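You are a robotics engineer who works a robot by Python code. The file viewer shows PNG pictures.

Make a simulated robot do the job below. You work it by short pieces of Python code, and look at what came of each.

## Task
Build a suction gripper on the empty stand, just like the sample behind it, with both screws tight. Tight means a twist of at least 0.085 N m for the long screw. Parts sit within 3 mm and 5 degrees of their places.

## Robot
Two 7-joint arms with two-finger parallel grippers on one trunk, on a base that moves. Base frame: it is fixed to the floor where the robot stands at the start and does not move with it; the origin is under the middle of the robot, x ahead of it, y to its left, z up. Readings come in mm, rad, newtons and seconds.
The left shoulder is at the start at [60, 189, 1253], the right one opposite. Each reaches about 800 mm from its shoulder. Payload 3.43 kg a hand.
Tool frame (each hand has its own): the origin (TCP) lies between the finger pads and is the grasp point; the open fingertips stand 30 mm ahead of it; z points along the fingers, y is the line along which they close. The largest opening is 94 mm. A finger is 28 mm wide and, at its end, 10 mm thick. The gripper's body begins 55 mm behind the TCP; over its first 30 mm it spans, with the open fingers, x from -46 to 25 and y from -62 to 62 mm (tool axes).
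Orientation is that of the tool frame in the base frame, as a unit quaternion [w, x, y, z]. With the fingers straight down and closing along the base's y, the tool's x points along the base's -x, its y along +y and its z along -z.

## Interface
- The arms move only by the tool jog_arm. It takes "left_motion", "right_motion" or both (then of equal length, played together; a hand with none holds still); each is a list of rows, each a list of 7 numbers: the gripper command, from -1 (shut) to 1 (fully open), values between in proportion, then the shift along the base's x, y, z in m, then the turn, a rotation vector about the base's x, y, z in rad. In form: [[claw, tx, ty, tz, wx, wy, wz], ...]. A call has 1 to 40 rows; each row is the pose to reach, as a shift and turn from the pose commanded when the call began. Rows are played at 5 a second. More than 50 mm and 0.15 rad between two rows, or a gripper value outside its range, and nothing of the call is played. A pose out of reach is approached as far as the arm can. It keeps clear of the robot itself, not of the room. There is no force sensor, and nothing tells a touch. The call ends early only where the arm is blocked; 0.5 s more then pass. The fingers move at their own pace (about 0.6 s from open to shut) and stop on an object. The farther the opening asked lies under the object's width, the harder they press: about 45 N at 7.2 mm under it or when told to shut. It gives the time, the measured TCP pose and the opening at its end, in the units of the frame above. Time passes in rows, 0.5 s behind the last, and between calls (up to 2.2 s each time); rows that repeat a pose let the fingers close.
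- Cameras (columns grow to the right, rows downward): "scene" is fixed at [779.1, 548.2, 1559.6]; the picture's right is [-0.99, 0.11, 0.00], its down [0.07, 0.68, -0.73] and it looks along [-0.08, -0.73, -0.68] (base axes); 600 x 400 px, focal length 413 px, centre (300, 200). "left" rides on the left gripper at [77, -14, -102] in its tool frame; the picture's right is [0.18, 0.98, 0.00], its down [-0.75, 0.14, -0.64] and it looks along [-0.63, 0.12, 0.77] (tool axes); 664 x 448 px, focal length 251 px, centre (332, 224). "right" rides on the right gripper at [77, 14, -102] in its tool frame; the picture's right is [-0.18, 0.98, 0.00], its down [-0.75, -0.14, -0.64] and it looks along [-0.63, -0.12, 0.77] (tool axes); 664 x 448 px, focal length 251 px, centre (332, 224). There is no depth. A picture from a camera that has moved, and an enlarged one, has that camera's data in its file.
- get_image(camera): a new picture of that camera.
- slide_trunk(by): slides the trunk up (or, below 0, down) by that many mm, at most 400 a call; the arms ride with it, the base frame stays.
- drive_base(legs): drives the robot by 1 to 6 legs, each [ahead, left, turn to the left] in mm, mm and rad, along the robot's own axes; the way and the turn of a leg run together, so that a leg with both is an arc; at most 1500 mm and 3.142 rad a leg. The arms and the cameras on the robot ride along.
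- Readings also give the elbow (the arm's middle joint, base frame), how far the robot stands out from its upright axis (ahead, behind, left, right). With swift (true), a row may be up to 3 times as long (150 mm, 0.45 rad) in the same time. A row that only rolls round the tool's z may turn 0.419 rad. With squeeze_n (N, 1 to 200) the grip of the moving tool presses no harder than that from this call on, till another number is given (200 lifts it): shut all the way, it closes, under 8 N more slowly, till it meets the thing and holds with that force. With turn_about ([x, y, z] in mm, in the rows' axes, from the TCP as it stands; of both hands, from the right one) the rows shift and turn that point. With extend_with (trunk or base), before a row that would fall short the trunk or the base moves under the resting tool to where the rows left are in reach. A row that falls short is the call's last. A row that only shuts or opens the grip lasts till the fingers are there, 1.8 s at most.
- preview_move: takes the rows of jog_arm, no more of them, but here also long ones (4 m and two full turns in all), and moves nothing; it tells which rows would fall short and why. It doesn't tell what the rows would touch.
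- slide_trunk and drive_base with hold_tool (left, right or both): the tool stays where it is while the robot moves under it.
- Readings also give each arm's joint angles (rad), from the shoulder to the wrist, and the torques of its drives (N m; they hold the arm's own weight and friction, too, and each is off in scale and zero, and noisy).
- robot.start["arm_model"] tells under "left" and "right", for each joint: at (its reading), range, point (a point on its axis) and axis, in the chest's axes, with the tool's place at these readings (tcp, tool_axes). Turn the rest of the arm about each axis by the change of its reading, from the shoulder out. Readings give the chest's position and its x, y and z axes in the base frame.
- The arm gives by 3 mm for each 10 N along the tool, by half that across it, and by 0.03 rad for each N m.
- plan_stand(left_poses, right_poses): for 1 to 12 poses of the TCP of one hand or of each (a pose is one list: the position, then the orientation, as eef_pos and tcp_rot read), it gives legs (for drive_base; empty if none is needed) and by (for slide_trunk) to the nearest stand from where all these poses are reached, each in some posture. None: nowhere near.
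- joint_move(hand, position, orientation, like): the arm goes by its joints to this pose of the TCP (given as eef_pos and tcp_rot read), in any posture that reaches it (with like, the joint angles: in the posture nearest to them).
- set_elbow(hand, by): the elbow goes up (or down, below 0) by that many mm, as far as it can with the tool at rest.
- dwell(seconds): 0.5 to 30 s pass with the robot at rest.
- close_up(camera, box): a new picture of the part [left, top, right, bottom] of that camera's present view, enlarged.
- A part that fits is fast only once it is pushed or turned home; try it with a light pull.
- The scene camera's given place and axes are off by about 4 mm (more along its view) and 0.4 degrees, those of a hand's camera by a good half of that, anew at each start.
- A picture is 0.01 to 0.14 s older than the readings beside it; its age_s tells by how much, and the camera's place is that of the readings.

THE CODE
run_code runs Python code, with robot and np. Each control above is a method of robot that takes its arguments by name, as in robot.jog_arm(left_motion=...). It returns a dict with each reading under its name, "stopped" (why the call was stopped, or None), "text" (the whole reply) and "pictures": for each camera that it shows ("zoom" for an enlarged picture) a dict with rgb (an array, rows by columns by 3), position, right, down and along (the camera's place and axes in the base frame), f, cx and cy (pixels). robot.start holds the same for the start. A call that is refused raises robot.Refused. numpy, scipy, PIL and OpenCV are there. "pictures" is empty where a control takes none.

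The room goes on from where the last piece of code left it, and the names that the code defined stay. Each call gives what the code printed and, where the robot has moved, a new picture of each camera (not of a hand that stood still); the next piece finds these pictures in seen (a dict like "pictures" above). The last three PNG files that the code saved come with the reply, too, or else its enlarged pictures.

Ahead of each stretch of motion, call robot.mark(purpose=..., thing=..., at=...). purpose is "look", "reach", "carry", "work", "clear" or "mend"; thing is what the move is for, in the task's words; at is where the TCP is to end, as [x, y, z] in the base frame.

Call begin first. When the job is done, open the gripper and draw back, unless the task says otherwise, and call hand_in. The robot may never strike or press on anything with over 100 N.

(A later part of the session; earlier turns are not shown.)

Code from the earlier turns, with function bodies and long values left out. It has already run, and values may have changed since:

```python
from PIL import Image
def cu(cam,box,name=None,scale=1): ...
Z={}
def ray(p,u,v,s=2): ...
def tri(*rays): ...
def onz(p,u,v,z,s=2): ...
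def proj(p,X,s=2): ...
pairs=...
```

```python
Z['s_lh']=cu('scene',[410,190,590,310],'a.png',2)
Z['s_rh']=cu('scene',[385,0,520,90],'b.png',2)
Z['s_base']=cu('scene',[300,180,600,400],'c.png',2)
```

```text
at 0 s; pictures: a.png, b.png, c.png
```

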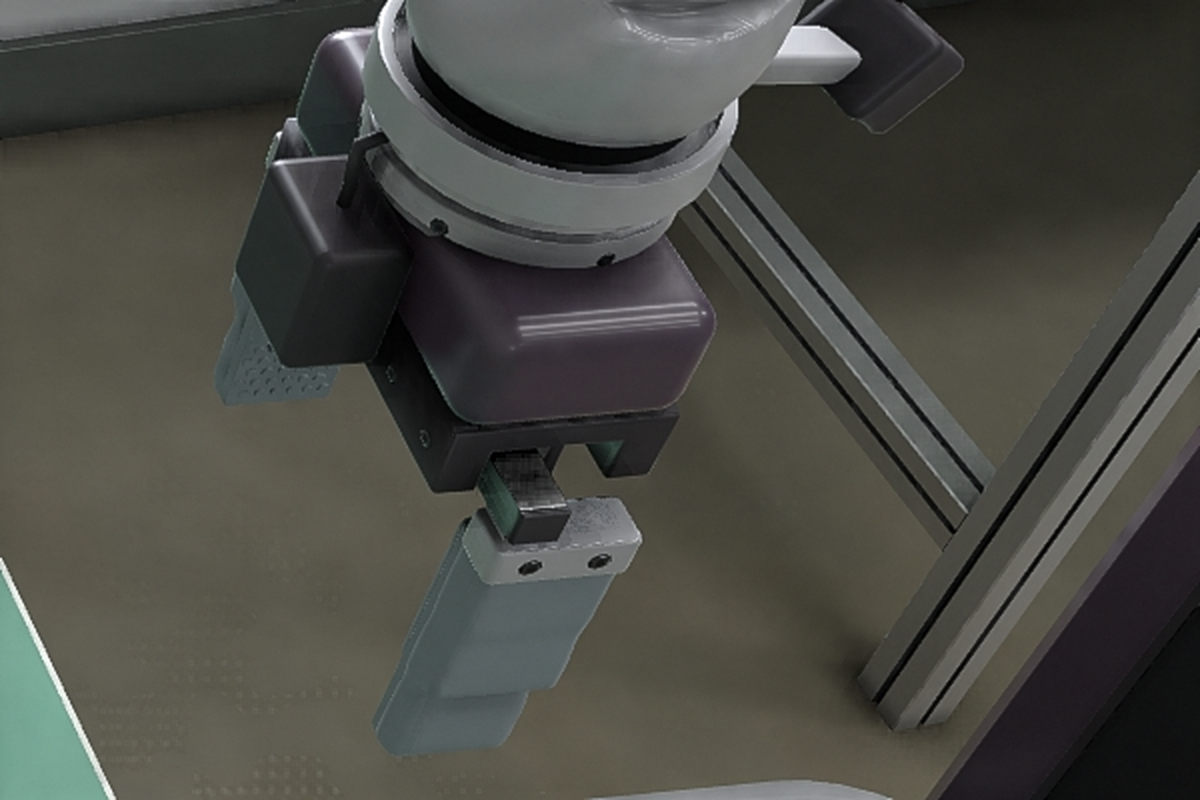

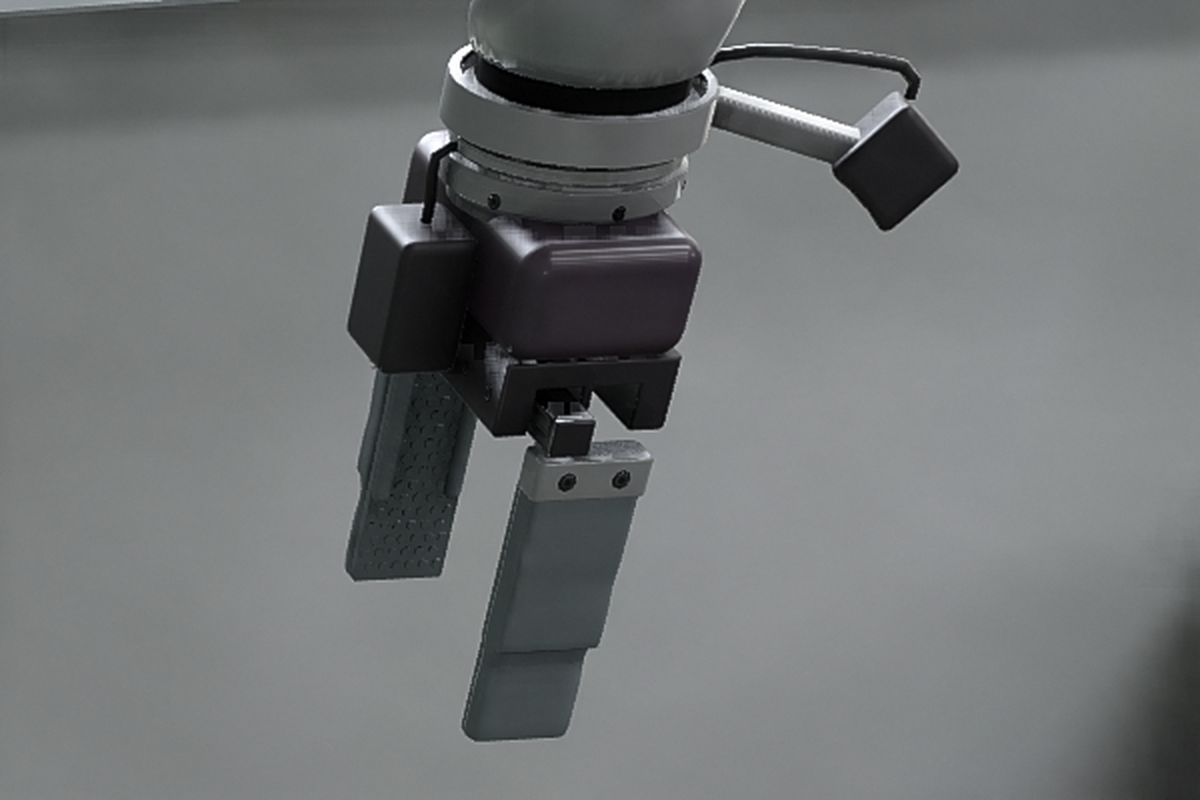

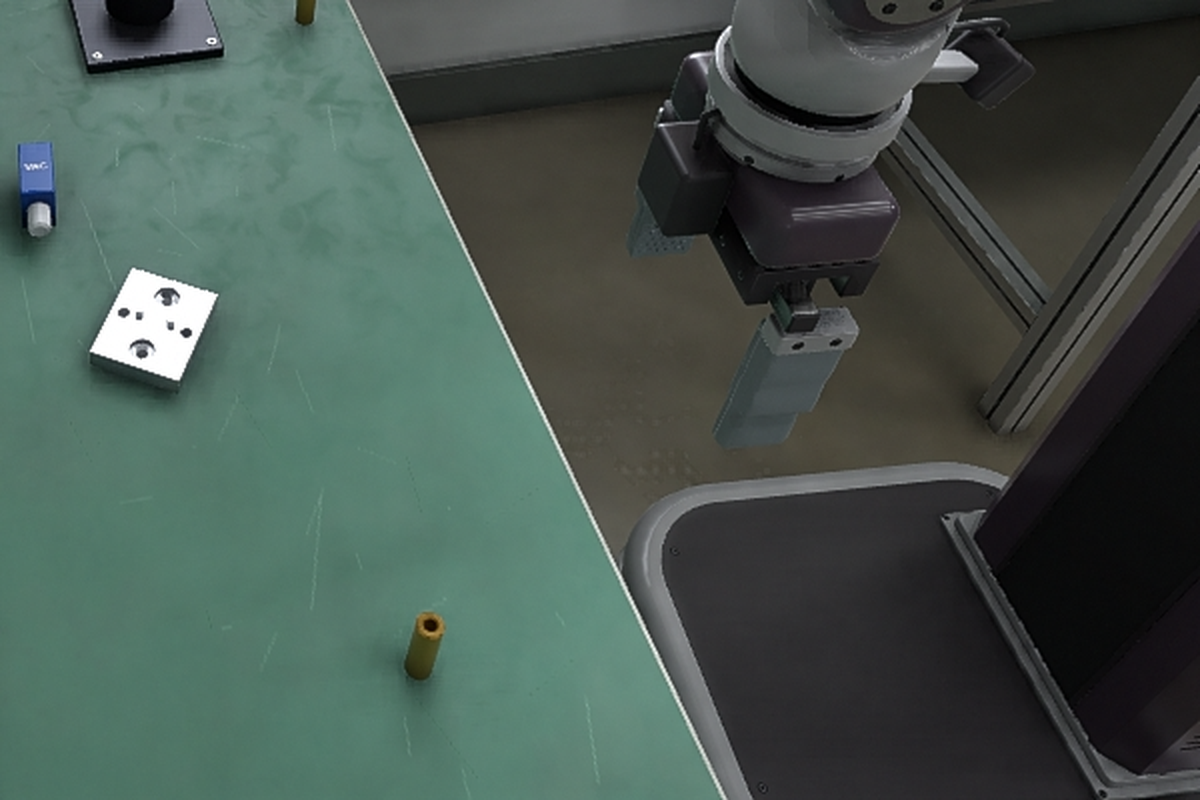

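```python
print('sp2 top',*tri(ray(Z['sp2'],616,319),ray(Z['l_sp2'],686,543)))
print('sp2 bot',*tri(ray(Z['sp2'],577,460),ray(Z['l_sp2'],664,333)))
print('scratch',*tri(ray(Z['sp2'],226,268),ray(Z['l_sp2'],316,588)))
print('scratch',*tri(ray(Z['sp2'],1030,280),ray(Z['l_sp2'],420,125)))
print('scratch',*tri(ray(Z['sp2'],533,626),ray(Z['l_sp2'],824,445)))
zt=822
for n,k,uv,h in [('sp1 bot','stand',(943,418),0),('sp1 top','stand',(960,270),44),('pinA','stand',(314,255),48),('pinB','stand',(492,233),48),
 ('cupA','cups',(493,162),22),('cupB','cups',(831,265),22),('cupC','cups',(301,672),22),('cupD','key',(403,190),22),('cupAb','cups',(512,228),0),
 ('scr1','key',(118,217),65),('scr2','key',(136,311),65),('ej','adapter',(258,116),30),('edge','s_base',(353,0),0),('edge','s_base',(724,798),0)]:
    print(n,onz(Z[k],*uv,zt+h))
for z in (100,200,300,400): print('base front',z,onz(Z['s_base'],635,580,z),onz(Z['s_base'],750,798,z),onz(Z['s_base'],700,488,z), onz(Z['s_base'],990,540,z))
# finger tips
for y in (47,57):
  print(proj(Z['s_lh'],[478.3+14,166.2+y,1005.4]),proj(Z['s_lh'],[478.3-14,166.2+y,1005.4]))
print(proj(Z['s_lh'],[478.3+14,166.2-47,1005.4]),proj(Z['s_lh'],[478.3-14,166.2-47,1005.4]))
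for y in (47,57,-47):
  print(proj(Z['s_rh'],[322.7+14,-433.4+y,1053.6]),proj(Z['s_rh'],[322.7-14,-433.4+y,1053.6]))
```

```text
sp2 top [588.76 216.78 868.67] [2.43 2.43]
sp2 bot [588.74 217.28 824.95] [2.72 2.72]
scratch [635.4  181.3  825.37] [2.26 2.26]
scratch [533.3  195.49 862.85] [23.13 23.13]
scratch [601.68 241.26 824.14] [2.72 2.72]
sp1 bot [ 543.21 -278.65  822.  ]
sp1 top [ 543.5  -277.99  866.  ]
pinA [ 685.6  -293.63  870.  ]
pinB [ 645.49 -297.07  870.  ]
cupA [1002.19 -178.46  844.  ]
cupB [ 932.43 -142.28  844.  ]
cupC [1022.74  -49.51  844.  ]
cupD [ 736.36 -582.31  844.  ]
cupAb [1003.07 -181.08  822.  ]
scr1 [ 813.21 -509.47  887.  ]
scr2 [ 809.55 -465.59  887.  ]
ej [ 754.5  -119.86  852.  ]
edge [ 502.37 -295.45  822.  ]
edge [458.81 296.08 822.  ]
base front 100 [ 148.89 -172.22  100.  ] [121.06  51.91 100.  ] [  38.78 -269.55  100.  ] [-244.21 -176.03  100.  ]
base front 200 [ 192.07 -122.86  200.  ] [166.15  85.91 200.  ] [  89.5  -213.53  200.  ] [-174.1  -126.41  200.  ]
base front 300 [235.24 -73.51 300.  ] [211.23 119.91 300.  ] [ 140.22 -157.5   300.  ] [-103.99  -76.8   300.  ]
base front 400 [278.42 -24.15 400.  ] [256.31 153.91 400.  ] [ 190.94 -101.48  400.  ] [-33.88 -27.18 400.  ]
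[332.38 732.99] [447.4 722. ]
[349.16 769.97] [465.42 758.73]
[191.42 422.19] [295.89 413.2 ]
[423.18 743.12] [517.13 738.16]
[435.05 759.72] [529.63 754.69]
[319.   597.52] [407.48 593.14]
at 0 s; pictures: none, as the robot has not moved
```

```python
from PIL import ImageDraw
from scipy.spatial.transform import Rotation as Rot
def q2R(q): return Rot.from_quat([q[1],q[2],q[3],q[0]]).as_matrix()
def R2q(R):
    q=Rot.from_matrix(R).as_quat(); return [q[3],q[0],q[1],q[2]]
def save(p,name,pts=(),s=2,lines=()):
    im=Image.fromarray(p['rgb']).resize((p['rgb'].shape[1]*s,p['rgb'].shape[0]*s),Image.LANCZOS)
    d=ImageDraw.Draw(im)
    for X in pts:
        u,v=proj(p,X,s); d.line([u-7,v,u+7,v],fill=(255,255,0)); d.line([u,v-7,u,v+7],fill=(255,255,0))
    for L in lines:
        d.line([tuple(proj(p,X,s)) for X in L],fill=(255,0,255))
    im.save(name)
S0=robot.start
def fingerpts(pos,R,gap):
    return [np.array(pos)+R@np.array([x,y,30.]) for x in (-14,14) for y in (-gap/2,gap/2,-gap/2-10,gap/2+10)]
Z['l_f']=cu('left',[190,120,470,309]); Z['r_f']=cu('right',[200,110,480,299])
save(Z['l_f'],'a.png',fingerpts(S0['left_eef_pos'],q2R(S0['left_tcp_rot']),93.8))
save(Z['r_f'],'b.png',fingerpts(S0['right_eef_pos'],q2R(S0['right_tcp_rot']),93.8))
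```

```text
at 0 s; pictures: a.png, b.png
```

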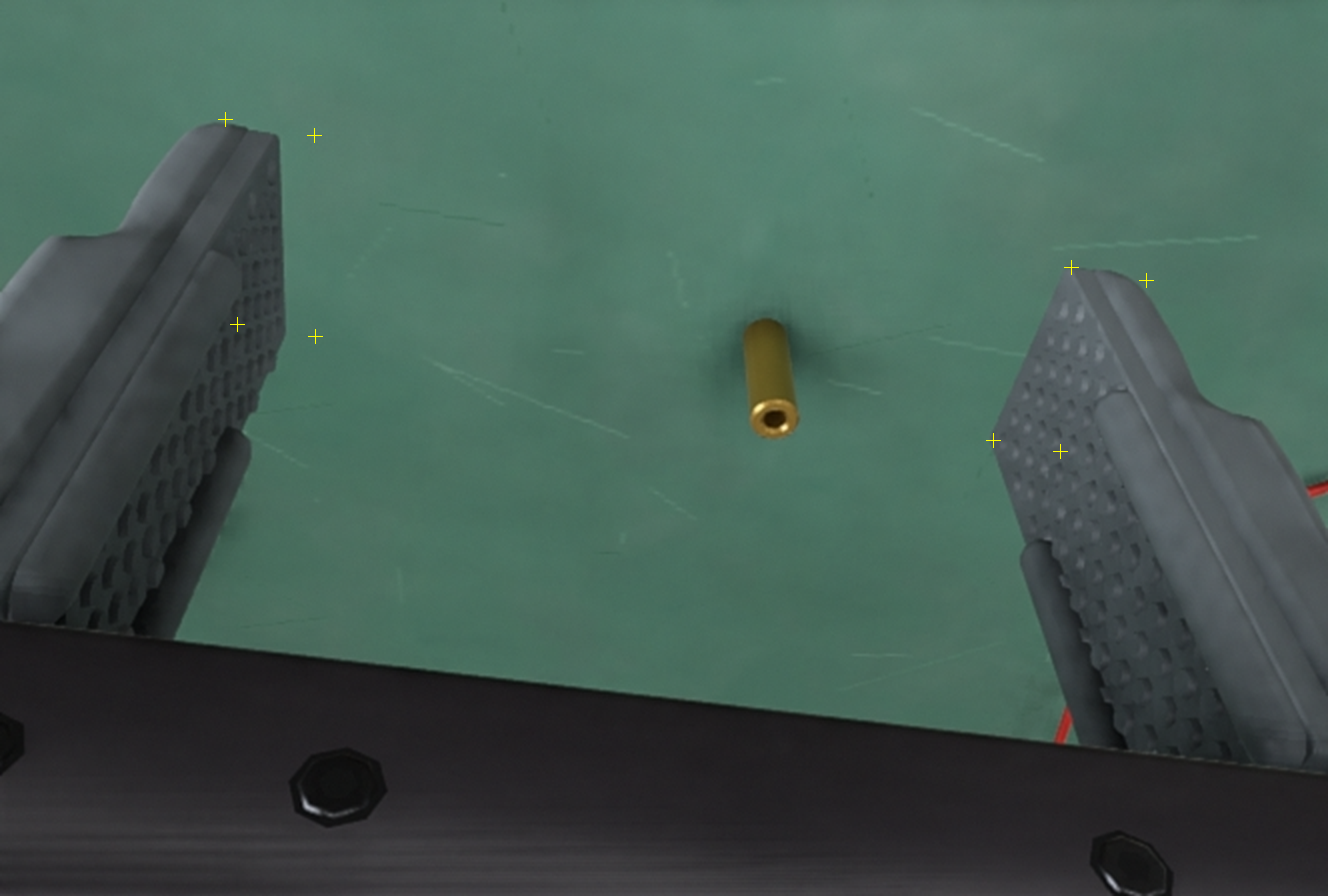

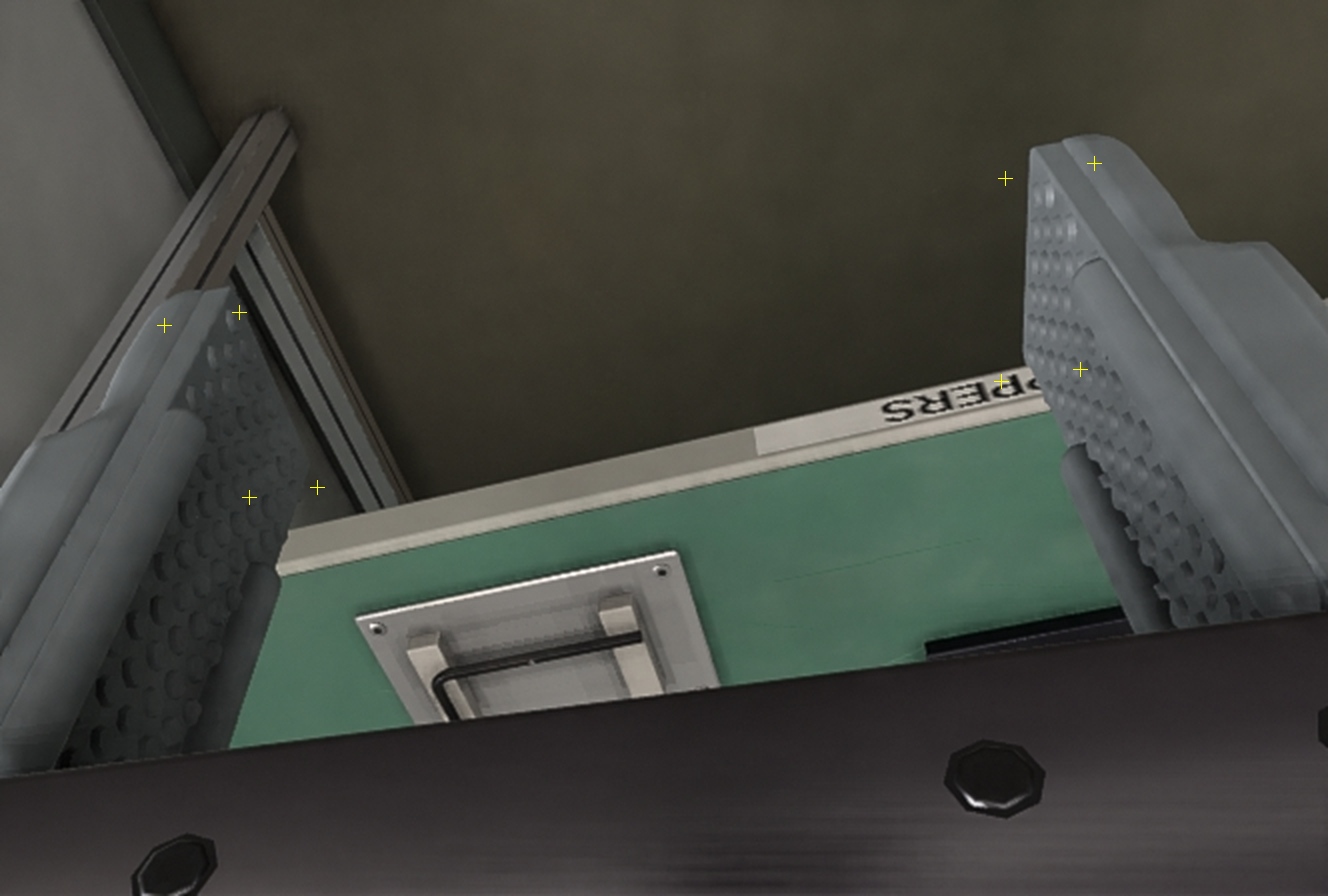

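```python
from scipy.optimize import least_squares
def camR(p):
    M=np.column_stack([p['right'],p['down'],p['along']]); U,_,Vt=np.linalg.svd(M); return U@Vt
CAL={c:np.zeros(6) for c in ('scene','left','right')}
def corr(p,cam,d=None):
    d=CAL[cam] if d is None else d
    R0=camR(p); R=R0@Rot.from_rotvec(d[3:]).as_matrix()
    q=dict(p); q['position']=np.array(p['position'])+R0@d[:3]; q['right'],q['down'],q['along']=R.T; return q
camof=lambda k:'left' if k.startswith('l') else 'right' if k.startswith('r') else 'scene'
pairs2=pairs+[('sp2',(616,319),'l_sp2',(686,543)),('sp2',(226,268),'l_sp2',(316,588)),('sp2',(533,626),'l_sp2',(824,445))]
X0=[tri(ray(Z[a],*pa),ray(Z[b],*pb))[0] for a,pa,b,pb in pairs2]
TL=np.array(S0['left_eef_pos']);TR=np.array(S0['right_eef_pos']);RD=np.diag([-1.,1,-1])
fobs=[('l_f',0,1,-1,(279,135)),('l_f',0,-1,-1,(286,334)),('l_f',0,1,1,(1071,270)),('l_f',0,-1,1,(994,438)),
      ('r_f',1,1,-1,(228,288)),('r_f',1,-1,-1,(309,466)),('r_f',1,1,1,(1032,148)),('r_f',1,-1,1,(1025,352)),
      ('s_lh',0,-1,-1,(225,405)),('s_lh',0,1,-1,(329,398)),('s_rh',1,-1,-1,(354,581)),('s_rh',1,1,-1,(440,576))]
groups=[[0,1],[2,3,4,5],[6,7,8,9],[10,11,12,13],[14,15],[16,17],[18,19],[21,22]]
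def res(x):
    d={'scene':x[:6],'left':x[6:12],'right':x[12:18]}; fg=x[18:21]; dT=x[21:27].reshape(2,3); X=x[27:].reshape(-1,3); r=[]
    P={k:corr(Z[k],camof(k),d[camof(k)]) for k in Z}
    for (a,pa,b,pb),Xi in zip(pairs2,X):
        r+=list((proj(P[a],Xi)-pa)/1.5)+list((proj(P[b],Xi)-pb)/1.5)
    for k,h,sx,sy,uv in fobs:
        r+=list((proj(P[k],(TL,TR)[h]+dT[h]+RD@(fg*[sx,sy,1]))-uv)/2.5)
    for g in groups: r+=list((X[g,2]-X[g,2].mean())/0.2)
    r+=list(d['scene']/[4,4,6,.007,.007,.007])+list(d['left']/[2.5,2.5,2.5,.004,.004,.004])+list(d['right']/[2.5,2.5,2.5,.004,.004,.004])
    r+=list((fg-[13.5,49,30])/[1,2,1])+list(dT.ravel()/0.7)
    return np.array(r)
s=least_squares(res,np.r_[np.zeros(18),13.5,49,30,np.zeros(6),np.ravel(X0)])
print(s.cost,len(s.fun)); x=s.x
np.set_printoptions(precision=4)
print(x[:18].reshape(3,6),x[18:27])
np.set_printoptions(precision=2)
CAL={'scene':x[:6],'left':x[6:12],'right':x[12:18]}
for pr,Xi in zip(pairs2,x[27:].reshape(-1,3)): print(pr[:2],Xi)
ps=corr(S0['pictures']['scene'],'scene')
for n,uv,z in [('far corner',(318,80),823),('far back',(140,97),823),('wallfloor',(385,214),0),('wallfloor',(450,205),0),('rack leg',(551,296),0),('profile',(232,392),860),('backedge',(85,398),823)]:
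    print(n,onz(ps,*uv,z,1))
```

```text
12.273560258485816 165
[[-3.5477  3.989   1.6908  0.0007 -0.0053 -0.0003]
 [ 1.4122 -0.3915  0.9744 -0.0022  0.0015  0.006 ]
 [-0.9865  2.8489  1.8382 -0.0015  0.0016 -0.0003]] [13.6708 48.3883 29.6924 -0.2348 -0.0911  0.1197 -0.1299  0.0474  0.031 ]
('key', (1004, 195)) [ 576.48 -588.58  823.65]
('key', (1114, 445)) [ 566.2  -464.64  823.73]
('stand', (637, 493)) [ 628.54 -247.18  830.72]
('stand', (261, 542)) [ 712.28 -240.46  830.73]
('sample', (775, 473)) [ 860.13 -372.12  830.8 ]
('sample', (813, 765)) [ 851.34 -268.56  830.73]
('adapter', (790, 491)) [660.36 -16.46 832.26]
('adapter', (678, 744)) [692.07  43.2  832.14]
('adapter', (416, 658)) [741.44  17.19 832.15]
('adapter', (541, 414)) [709.34 -42.81 832.1 ]
('plate', (960, 256)) [847.56  28.08 827.96]
('plate', (962, 519)) [847.57  81.37 827.9 ]
('plate', (721, 404)) [888.59  54.51 828.  ]
('plate', (474, 426)) [930.65  54.38 827.97]
('sample', (702, 488)) [ 865.5  -257.14  919.  ]
('sample', (439, 518)) [ 918.84 -252.73  919.  ]
('sample', (721, 574)) [ 867.07 -285.05  872.86]
('sample', (462, 604)) [ 922.2  -281.47  872.79]
('sample', (635, 361)) [ 876.6  -268.71  943.16]
('sample', (465, 379)) [ 910.79 -266.08  943.13]
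('sp2', (616, 319)) [594.57 218.29 863.5 ]
('sp2', (226, 268)) [641.72 182.32 819.35]
('sp2', (533, 626)) [607.4  242.99 819.31]
far corner [ 569.14 -880.48  823.  ]
far back [1213.8 -822.8  823. ]
wallfloor [ 178.91 -949.45    0.  ]
wallfloor [-189.14 -979.51    0.  ]
rack leg [-418.51 -372.43   -0.  ]
profile [867.58 257.79 860.  ]
backedge [1123.36  226.06  823.  ]
at 0 s; pictures: none, as the robot has not moved
```

```python
C=lambda k:corr(Z[k],camof(k))
zt=820
for n,k,uv,h in [('sp1 bot','stand',(943,418),0),('sp1 top','stand',(960,270),44),('pinA','stand',(314,254),49),('pinB','stand',(492,232),49),('pinAb','stand',(315,275),41),('pinBb','stand',(491,254),41),
 ('bolt','stand',(181,246),10.7),('bolt','stand',(533,203),10.7),('bolt','stand',(261,542),10.7),('bolt','stand',(637,493),10.7),('cyl','stand',(404,267),41),
 ('cupA','cups',(493,162),22),('cupB','cups',(831,265),22),('cupC','cups',(301,672),22),('cupD','key',(403,190),22),('cupAb','cups',(512,228),0),
 ('scr1','key',(118,217),65),('scr2','key',(136,311),65),('ej','adapter',(258,116),30),
 ('ejc','adapter',(208,50),30),('ejc','adapter',(302,45),30),('ejc','adapter',(313,186),30),('ejc','adapter',(215,189),30),('ejb','adapter',(317,289),0),('ejb','adapter',(219,295),0),
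 ('ah','adapter',(514,542),12),('ah','adapter',(698,602),12),('acb','adapter',(642,497),12),('acb','adapter',(569,650),12),('apin','adapter',(560,538),19),('apin','adapter',(652,567),19),
 ('edge','s_base',(353,0),0),('edge','s_base',(724,798),0)]:
    print(n,onz(C(k),*uv,zt+h))
def down(yaw): return Rot.from_euler('z',yaw).as_matrix()@RD
def pose(p,yaw): return list(map(float,p))+list(map(float,R2q(down(np.radians(yaw)))))
Lp=[pose([701,0,853],-28),pose([670,-297,900],5),pose([765,-120,865],-85),pose([594,218,880],0),pose([909,54,853],0),pose([1012,-180,858],0),pose([1032,-48,858],0),pose([942,-142,858],0),pose([670,-297,1020],5)]
Rp=[pose([552,-280,880],0),pose([670,-297,950],5),pose([823,-510,910],0),pose([745,-585,858],0),pose([670,-297,1020],5)]
r=robot.plan_stand(left_poses=Lp,right_poses=Rp);print(r['text'])
r=robot.plan_stand(left_poses=Lp[:5],right_poses=Rp);print(r['text'])
```

```text
sp1 bot [ 553.38 -276.99  820.  ]
sp1 top [ 553.56 -276.14  864.  ]
pinA [ 695.34 -290.85  869.  ]
pinB [ 655.4  -294.29  869.  ]
pinAb [ 694.88 -293.3   861.  ]
pinBb [ 655.16 -296.42  861.  ]
bolt [ 720.94 -343.97  830.7 ]
bolt [ 637.29 -351.06  830.7 ]
bolt [ 712.33 -240.35  830.7 ]
bolt [ 628.55 -247.42  830.7 ]
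cyl [ 674.94 -293.96  861.  ]
cupA [1011.09 -176.54  842.  ]
cupB [ 941.17 -140.41  842.  ]
cupC [1031.07  -47.56  842.  ]
cupD [ 747.15 -580.44  842.  ]
cupAb [1012.06 -179.2   820.  ]
scr1 [ 823.46 -507.52  885.  ]
scr2 [ 819.62 -463.63  885.  ]
ej [ 763.34 -118.16  850.  ]
ejc [ 773.07 -139.51  850.  ]
ejc [ 752.1  -138.83  850.  ]
ejc [752.92 -96.16 850.  ]
ejc [774.05 -97.53 850.  ]
ejb [753.13 -92.93 820.  ]
ejb [774.71 -93.48 820.  ]
ah [718.7   -9.76 832.  ]
ah [683.27   9.32 832.  ]
acb [691.04 -18.55 832.  ]
acb [710.7   18.38 832.  ]
apin [709.9   -4.37 839.  ]
apin [692.26   4.89 839.  ]
edge [ 512.76 -293.78  820.  ]
edge [467.23 296.13 820.  ]
legs: [[375.0, -150.0, 0.0], [0.0, 0.0, -0.524]]
by: 0.0
legs: [[375.0, -150.0, 0.0], [0.0, 0.0, -0.262]]
by: 0.0
at 0 s; pictures: scene
```

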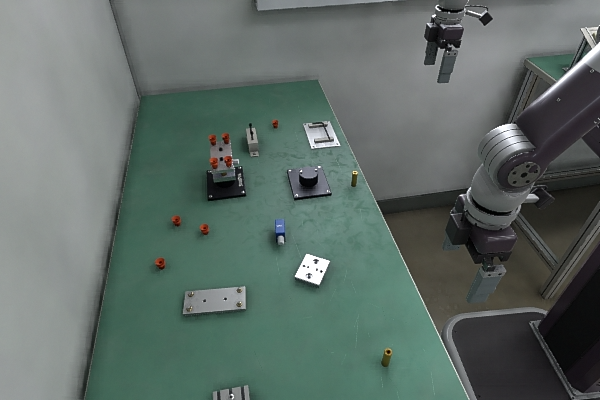

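```python
AM=S0['arm_model']
def fk(h,q):
    m=AM[h]; R=np.array(m['tool_axes']).T; p=np.array(m['tcp'],float)
    U,_,Vt=np.linalg.svd(R);R=U@Vt
    for i in range(6,-1,-1):
        a=np.array(m['axis'][i]);a=a/np.linalg.norm(a);o=np.array(m['point'][i])
        Ri=Rot.from_rotvec(a*(q[i]-m['at'][i])).as_matrix(); p=o+Ri@(p-o); R=Ri@R
    return p,R
def ik(h,p,R,base,dz=0):
    Rb=Rot.from_euler('z',base[2]).as_matrix(); pc=Rb.T@(np.array(p)-[base[0],base[1],1252+dz]); Rc=Rb.T@R
    rg=np.array(AM[h]['range']); mid=rg.mean(1); half=(rg[:,1]-rg[:,0])/2
    sh=np.array(AM[h]['point'][0]); a=np.arctan2(pc[1]-sh[1],pc[0]-sh[0]); q0=np.array(AM[h]['at']); q0[0]=np.clip(a*(1 if h=='left' else -1),-2.2,2.2)
    def f(q):
        pp,RR=fk(h,q); return np.r_[pp-pc,200*Rot.from_matrix(RR@Rc.T).as_rotvec(),0.05*((q-mid)/half)**3]
    s=least_squares(f,q0,bounds=(rg[:,0],rg[:,1])); return s.x,np.linalg.norm(s.fun[:6])
tl=[('ad',[701,0,853],-28),('st',[675,-296,890],5),('stHi',[675,-296,1020],5),('sp2',[594,218,880],0),('sp2hi',[594,218,980],0),('adhi',[701,0,980],-28),('cupA',[1012,-178,858],0),('cupAhi',[1012,-178,990],0),('cupC',[1032,-48,858],0)]
tr=[('sp1',[553,-276,880],0),('sp1hi',[553,-276,1000],0),('st',[675,-296,955],0),('sthi',[675,-296,1030],0),('scr',[823,-508,910],0),('cupD',[747,-580,858],0)]
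for base in [(370,-150,-0.45),(360,-170,-0.45),(380,-180,-0.35)]:
    print(base)
    for h,t in (('left',tl),('right',tr)):
        for n,p,y in t:
            q,e=ik(h,p,down(np.radians(y)),base); print('  ',h,n,q,round(e,1))
```

```text
(370, -150, -0.45)
   left ad [ 0.47  0.7   0.97  1.82  0.   -0.35 -0.52] 0.0
   left st [-0.59  0.83  0.51  1.71  0.    0.09  1.13] 0.0
   left stHi [-0.59  0.48  0.39  1.94  0.    0.33  1.13] 0.0
   left sp2 [ 1.64  0.61  0.9   1.81  0.01 -0.17 -1.2 ] 0.0
   left sp2hi [ 1.64  0.28  0.77  2.07 -0.07  0.02 -1.12] 0.0
   left adhi [ 0.47  0.18  0.87  2.17  0.02 -0.08 -0.53] 0.0
   left cupA [ 0.12  1.54  0.01  0.8  -0.    0.8   0.33] 0.0
   left cupAhi [ 0.12  1.17  0.02  1.08 -0.    0.88  0.33] 0.0
   left cupC [ 0.37  1.5   0.03  0.86 -0.    0.76  0.08] 0.0
   right sp1 [-0.76  0.6   0.93  1.84 -0.01 -0.22  0.32] 0.0
   right sp1hi [-0.76  0.18  0.77  2.16  0.04  0.04  0.27] 0.0
   right st [-0.59  0.63  0.49  1.83  0.01  0.19  0.14] 0.0
   right sthi [-0.59  0.46  0.37  1.96  0.    0.36  0.14] 0.0
   right scr [-0.12  1.25  0.09  1.12  0.    0.68 -0.33] 0.0
   right cupD [ 0.07  1.27  0.16  1.23  0.    0.48 -0.53] 0.0
(360, -170, -0.45)
   left ad [ 0.57  0.7   0.95  1.8   0.01 -0.31 -0.61] 0.0
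   left st [-0.54  0.79  0.58  1.71  0.    0.06  1.07] 0.0
   left stHi [-0.54  0.44  0.43  1.96  0.    0.31  1.07] 0.0
   left sp2 [ 1.63  0.65  0.84  1.76  0.01 -0.11 -1.2 ] 0.0
   left sp2hi [ 1.63  0.33  0.72  2.02 -0.02  0.08 -1.16] 0.0
   left adhi [ 0.57  0.2   0.85  2.14  0.03 -0.05 -0.64] 0.0
   left cupA [ 0.16  1.56 -0.    0.77 -0.    0.82  0.29] 0.0
   left cupAhi [ 0.16  1.18  0.02  1.05 -0.    0.89  0.29] 0.0
   left cupC [ 0.41  1.55  0.    0.78 -0.    0.81  0.04] 0.0
   right sp1 [-0.83  0.61  0.9   1.8  -0.01 -0.17  0.39] 0.0
   right sp1hi [-0.83  0.22  0.73  2.12  0.02  0.08  0.36] 0.0
   right st [-0.65  0.68  0.42  1.81  0.01  0.22  0.19] 0.0
   right sthi [-0.65  0.51  0.32  1.93  0.    0.38  0.19] 0.0
   right scr [-0.17  1.27  0.08  1.1   0.    0.69 -0.28] 0.0
   right cupD [ 0.03  1.27  0.16  1.23  0.    0.48 -0.48] 0.0
(380, -180, -0.35)
   left ad [ 0.46  0.7   0.96  1.81  0.   -0.33 -0.6 ] 0.0
   left st [-0.65  0.79  0.58  1.72  0.    0.06  1.08] 0.0
   left stHi [-0.65  0.44  0.44  1.96  0.    0.31  1.09] 0.0
   left sp2 [ 1.55  0.64  0.85  1.77  0.01 -0.12 -1.21] 0.0
   left sp2hi [ 1.55  0.32  0.73  2.03 -0.02  0.07 -1.17] 0.0
   left adhi [ 0.46  0.19  0.86  2.16  0.02 -0.06 -0.62] 0.0
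   left cupA [ 0.05  1.54  0.01  0.8  -0.    0.8   0.3 ] 0.0
   left cupAhi [ 0.05  1.17  0.02  1.08 -0.    0.87  0.3 ] 0.0
   left cupC [ 0.3   1.52  0.02  0.82 -0.    0.78  0.05] 0.0
   right sp1 [-0.85  0.58  0.96  1.87 -0.01 -0.27  0.51] 0.0
   right sp1hi [-0.85  0.15  0.8   2.19  0.21  0.01  0.29] 0.0
   right st [-0.61  0.55  0.59  1.86  0.01  0.15  0.25] 0.0
   right sthi [-0.61  0.38  0.45  2.    0.    0.31  0.25] 0.0
   right scr [-0.07  1.14  0.15  1.33  0.    0.53 -0.28] 0.0
   right cupD [ 0.14  1.17  0.22  1.42  0.    0.33 -0.5 ] 0.0
at 0 s; pictures: none, as the robot has not moved
```

```python
LOG=[]
robot.mark(purpose='reach',thing='adapter plate',at=[873,-208,1035])
r=robot.drive_base(legs=[[397.5,-64.2,-0.45]]); LOG.append(r); print(r['text'])
for k,p in r['pictures'].items(): print(k,{a:b for a,b in p.items() if a!='rgb'})
```

```text
t: 3.1
left_eef_pos: [868.5, -204.1, 1035.4]
left_tcp_rot: [-0.001, 0.22, 0.975, 0.002]
left_finger_gap: 93.8
left_joint angles: [-0.054, 0.599, 0.349, 1.607, -0.002, 0.586, 0.054]
left_joint torques: [-0.91, -20.02, -12.53, -2.96, -0.08, -0.05, 0.0]
left_elbow: [711.9, -119.1, 1447.7]
right_eef_pos: [471.7, -678.8, 1083.5]
right_tcp_rot: [-0.002, 0.22, 0.975, 0.001]
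right_finger_gap: 93.8
right_joint angles: [0.75, 0.353, 0.351, 1.876, 0.0, 0.562, -0.75]
right_joint torques: [0.52, -7.94, -8.12, -2.6, 0.06, -0.14, -0.07]
right_elbow: [405.4, -515.5, 1499.8]
trunk travel left (down, up): [-825.0, 165.0]
robot x, y, heading: [368.1, -148.7, -0.444]
stands out: [525.0, 247.0, 257.0, 496.0]
chest position: [368.6, -150.8, 1252.4]
chest axes: [[0.9028, -0.43, -0.0024], [0.43, 0.9028, 0.0009], [0.0017, -0.0019, 1.0]]
at 3 s; pictures: scene, right, left
```

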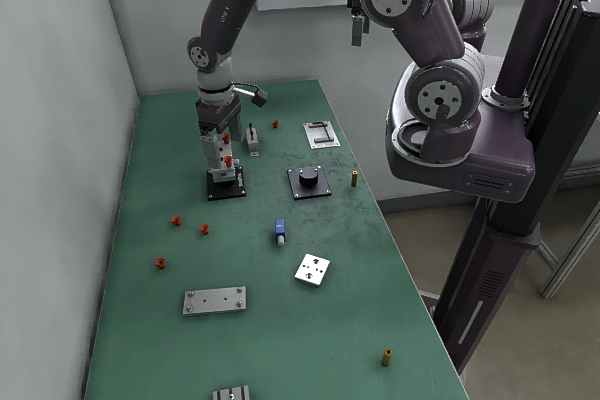

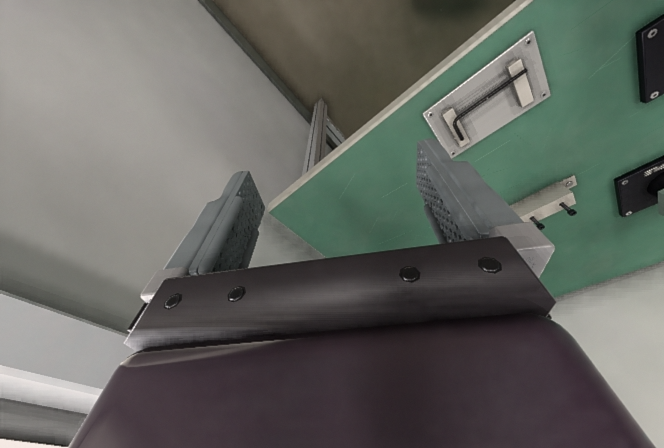

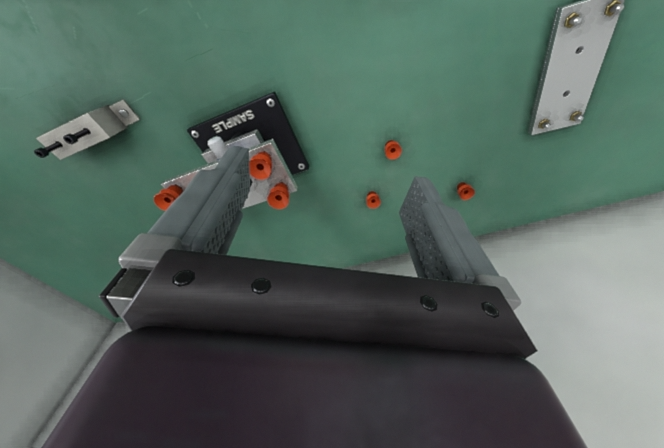

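```python
Z['l1a']=cu('left',[140,80,340,215],'a.png',2)
Z['l1b']=cu('left',[20,80,150,168],'b.png',2)
Z['l1c']=cu('left',[350,0,664,212],'c.png',2)
last=r
for h in('left','right'):
    p=seen[h];R=q2R(r[h+'_tcp_rot']);print(h,R.T@(p['position']-np.array(r[h+'_eef_pos'])),np.round(R.T@camR(p),4).T.tolist())
```

```text
left [  74.38  -14.28 -102.04] [[0.1835, 0.983, 0.002], [-0.7533, 0.142, -0.6421], [-0.6315, 0.1163, 0.7666]]
right [  77.51   14.3  -103.45] [[-0.1841, 0.9829, 0.0004], [-0.7529, -0.1408, -0.6429], [-0.6319, -0.1186, 0.7659]]
at 3 s; pictures: a.png, b.png, c.png
```

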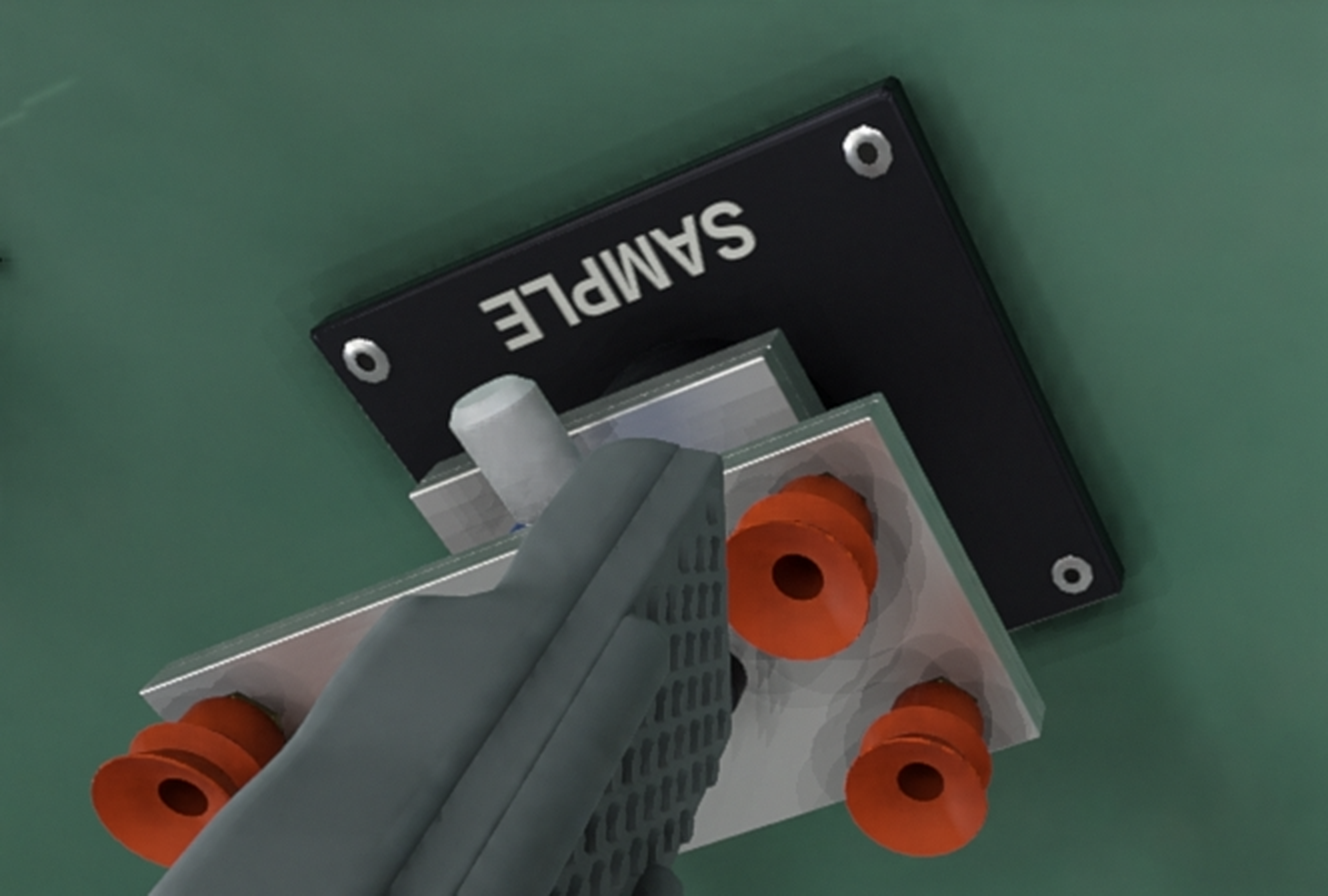

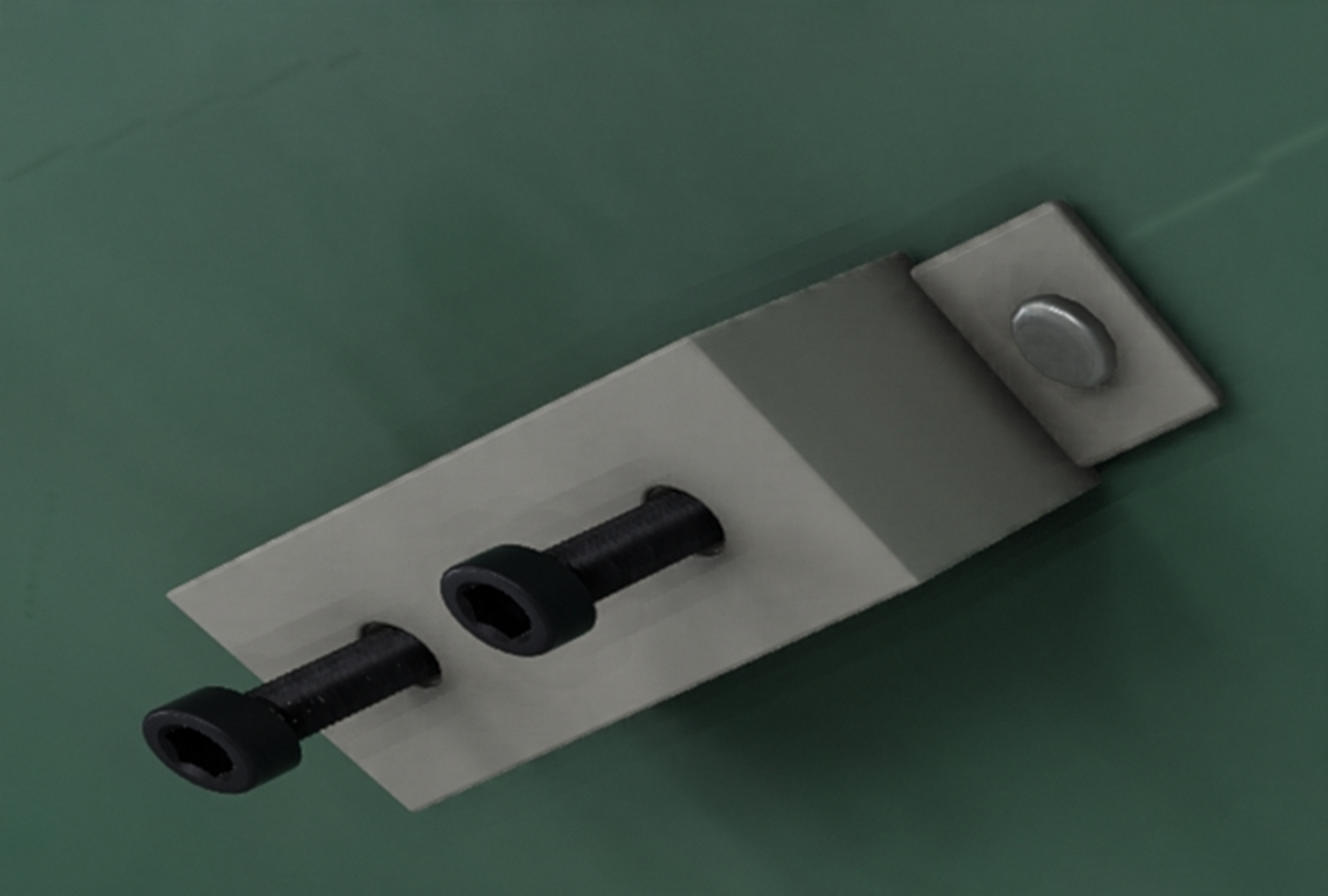

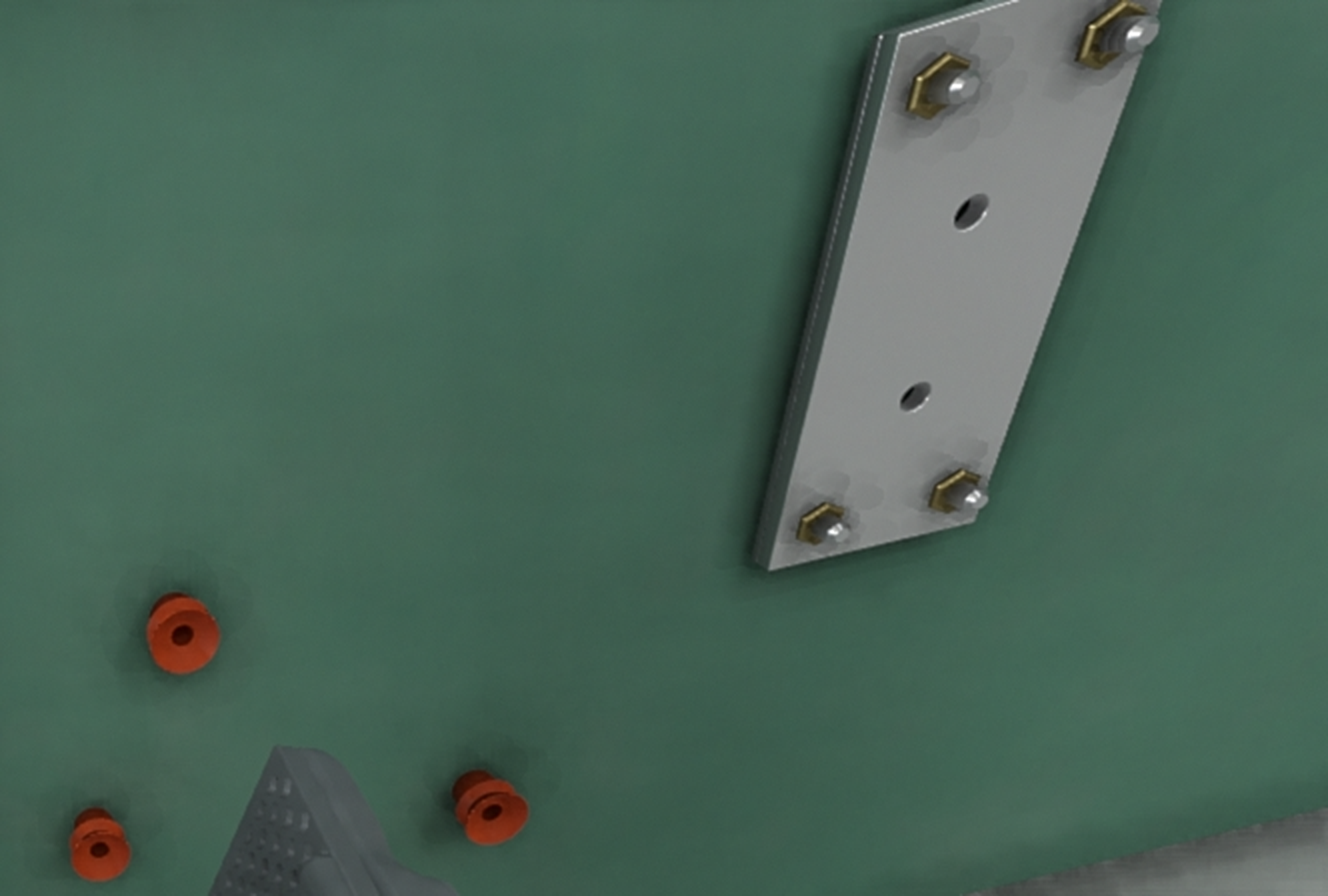

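```python
Z['r1a']=cu('right',[390,25,590,160],'a.png',2)
Z['r1b']=cu('right',[510,140,664,244],'b.png',2)
Z['r1c']=cu('right',[530,15,664,105],'c.png',2)
```

```text
at 3 s; pictures: a.png, b.png, c.png
```

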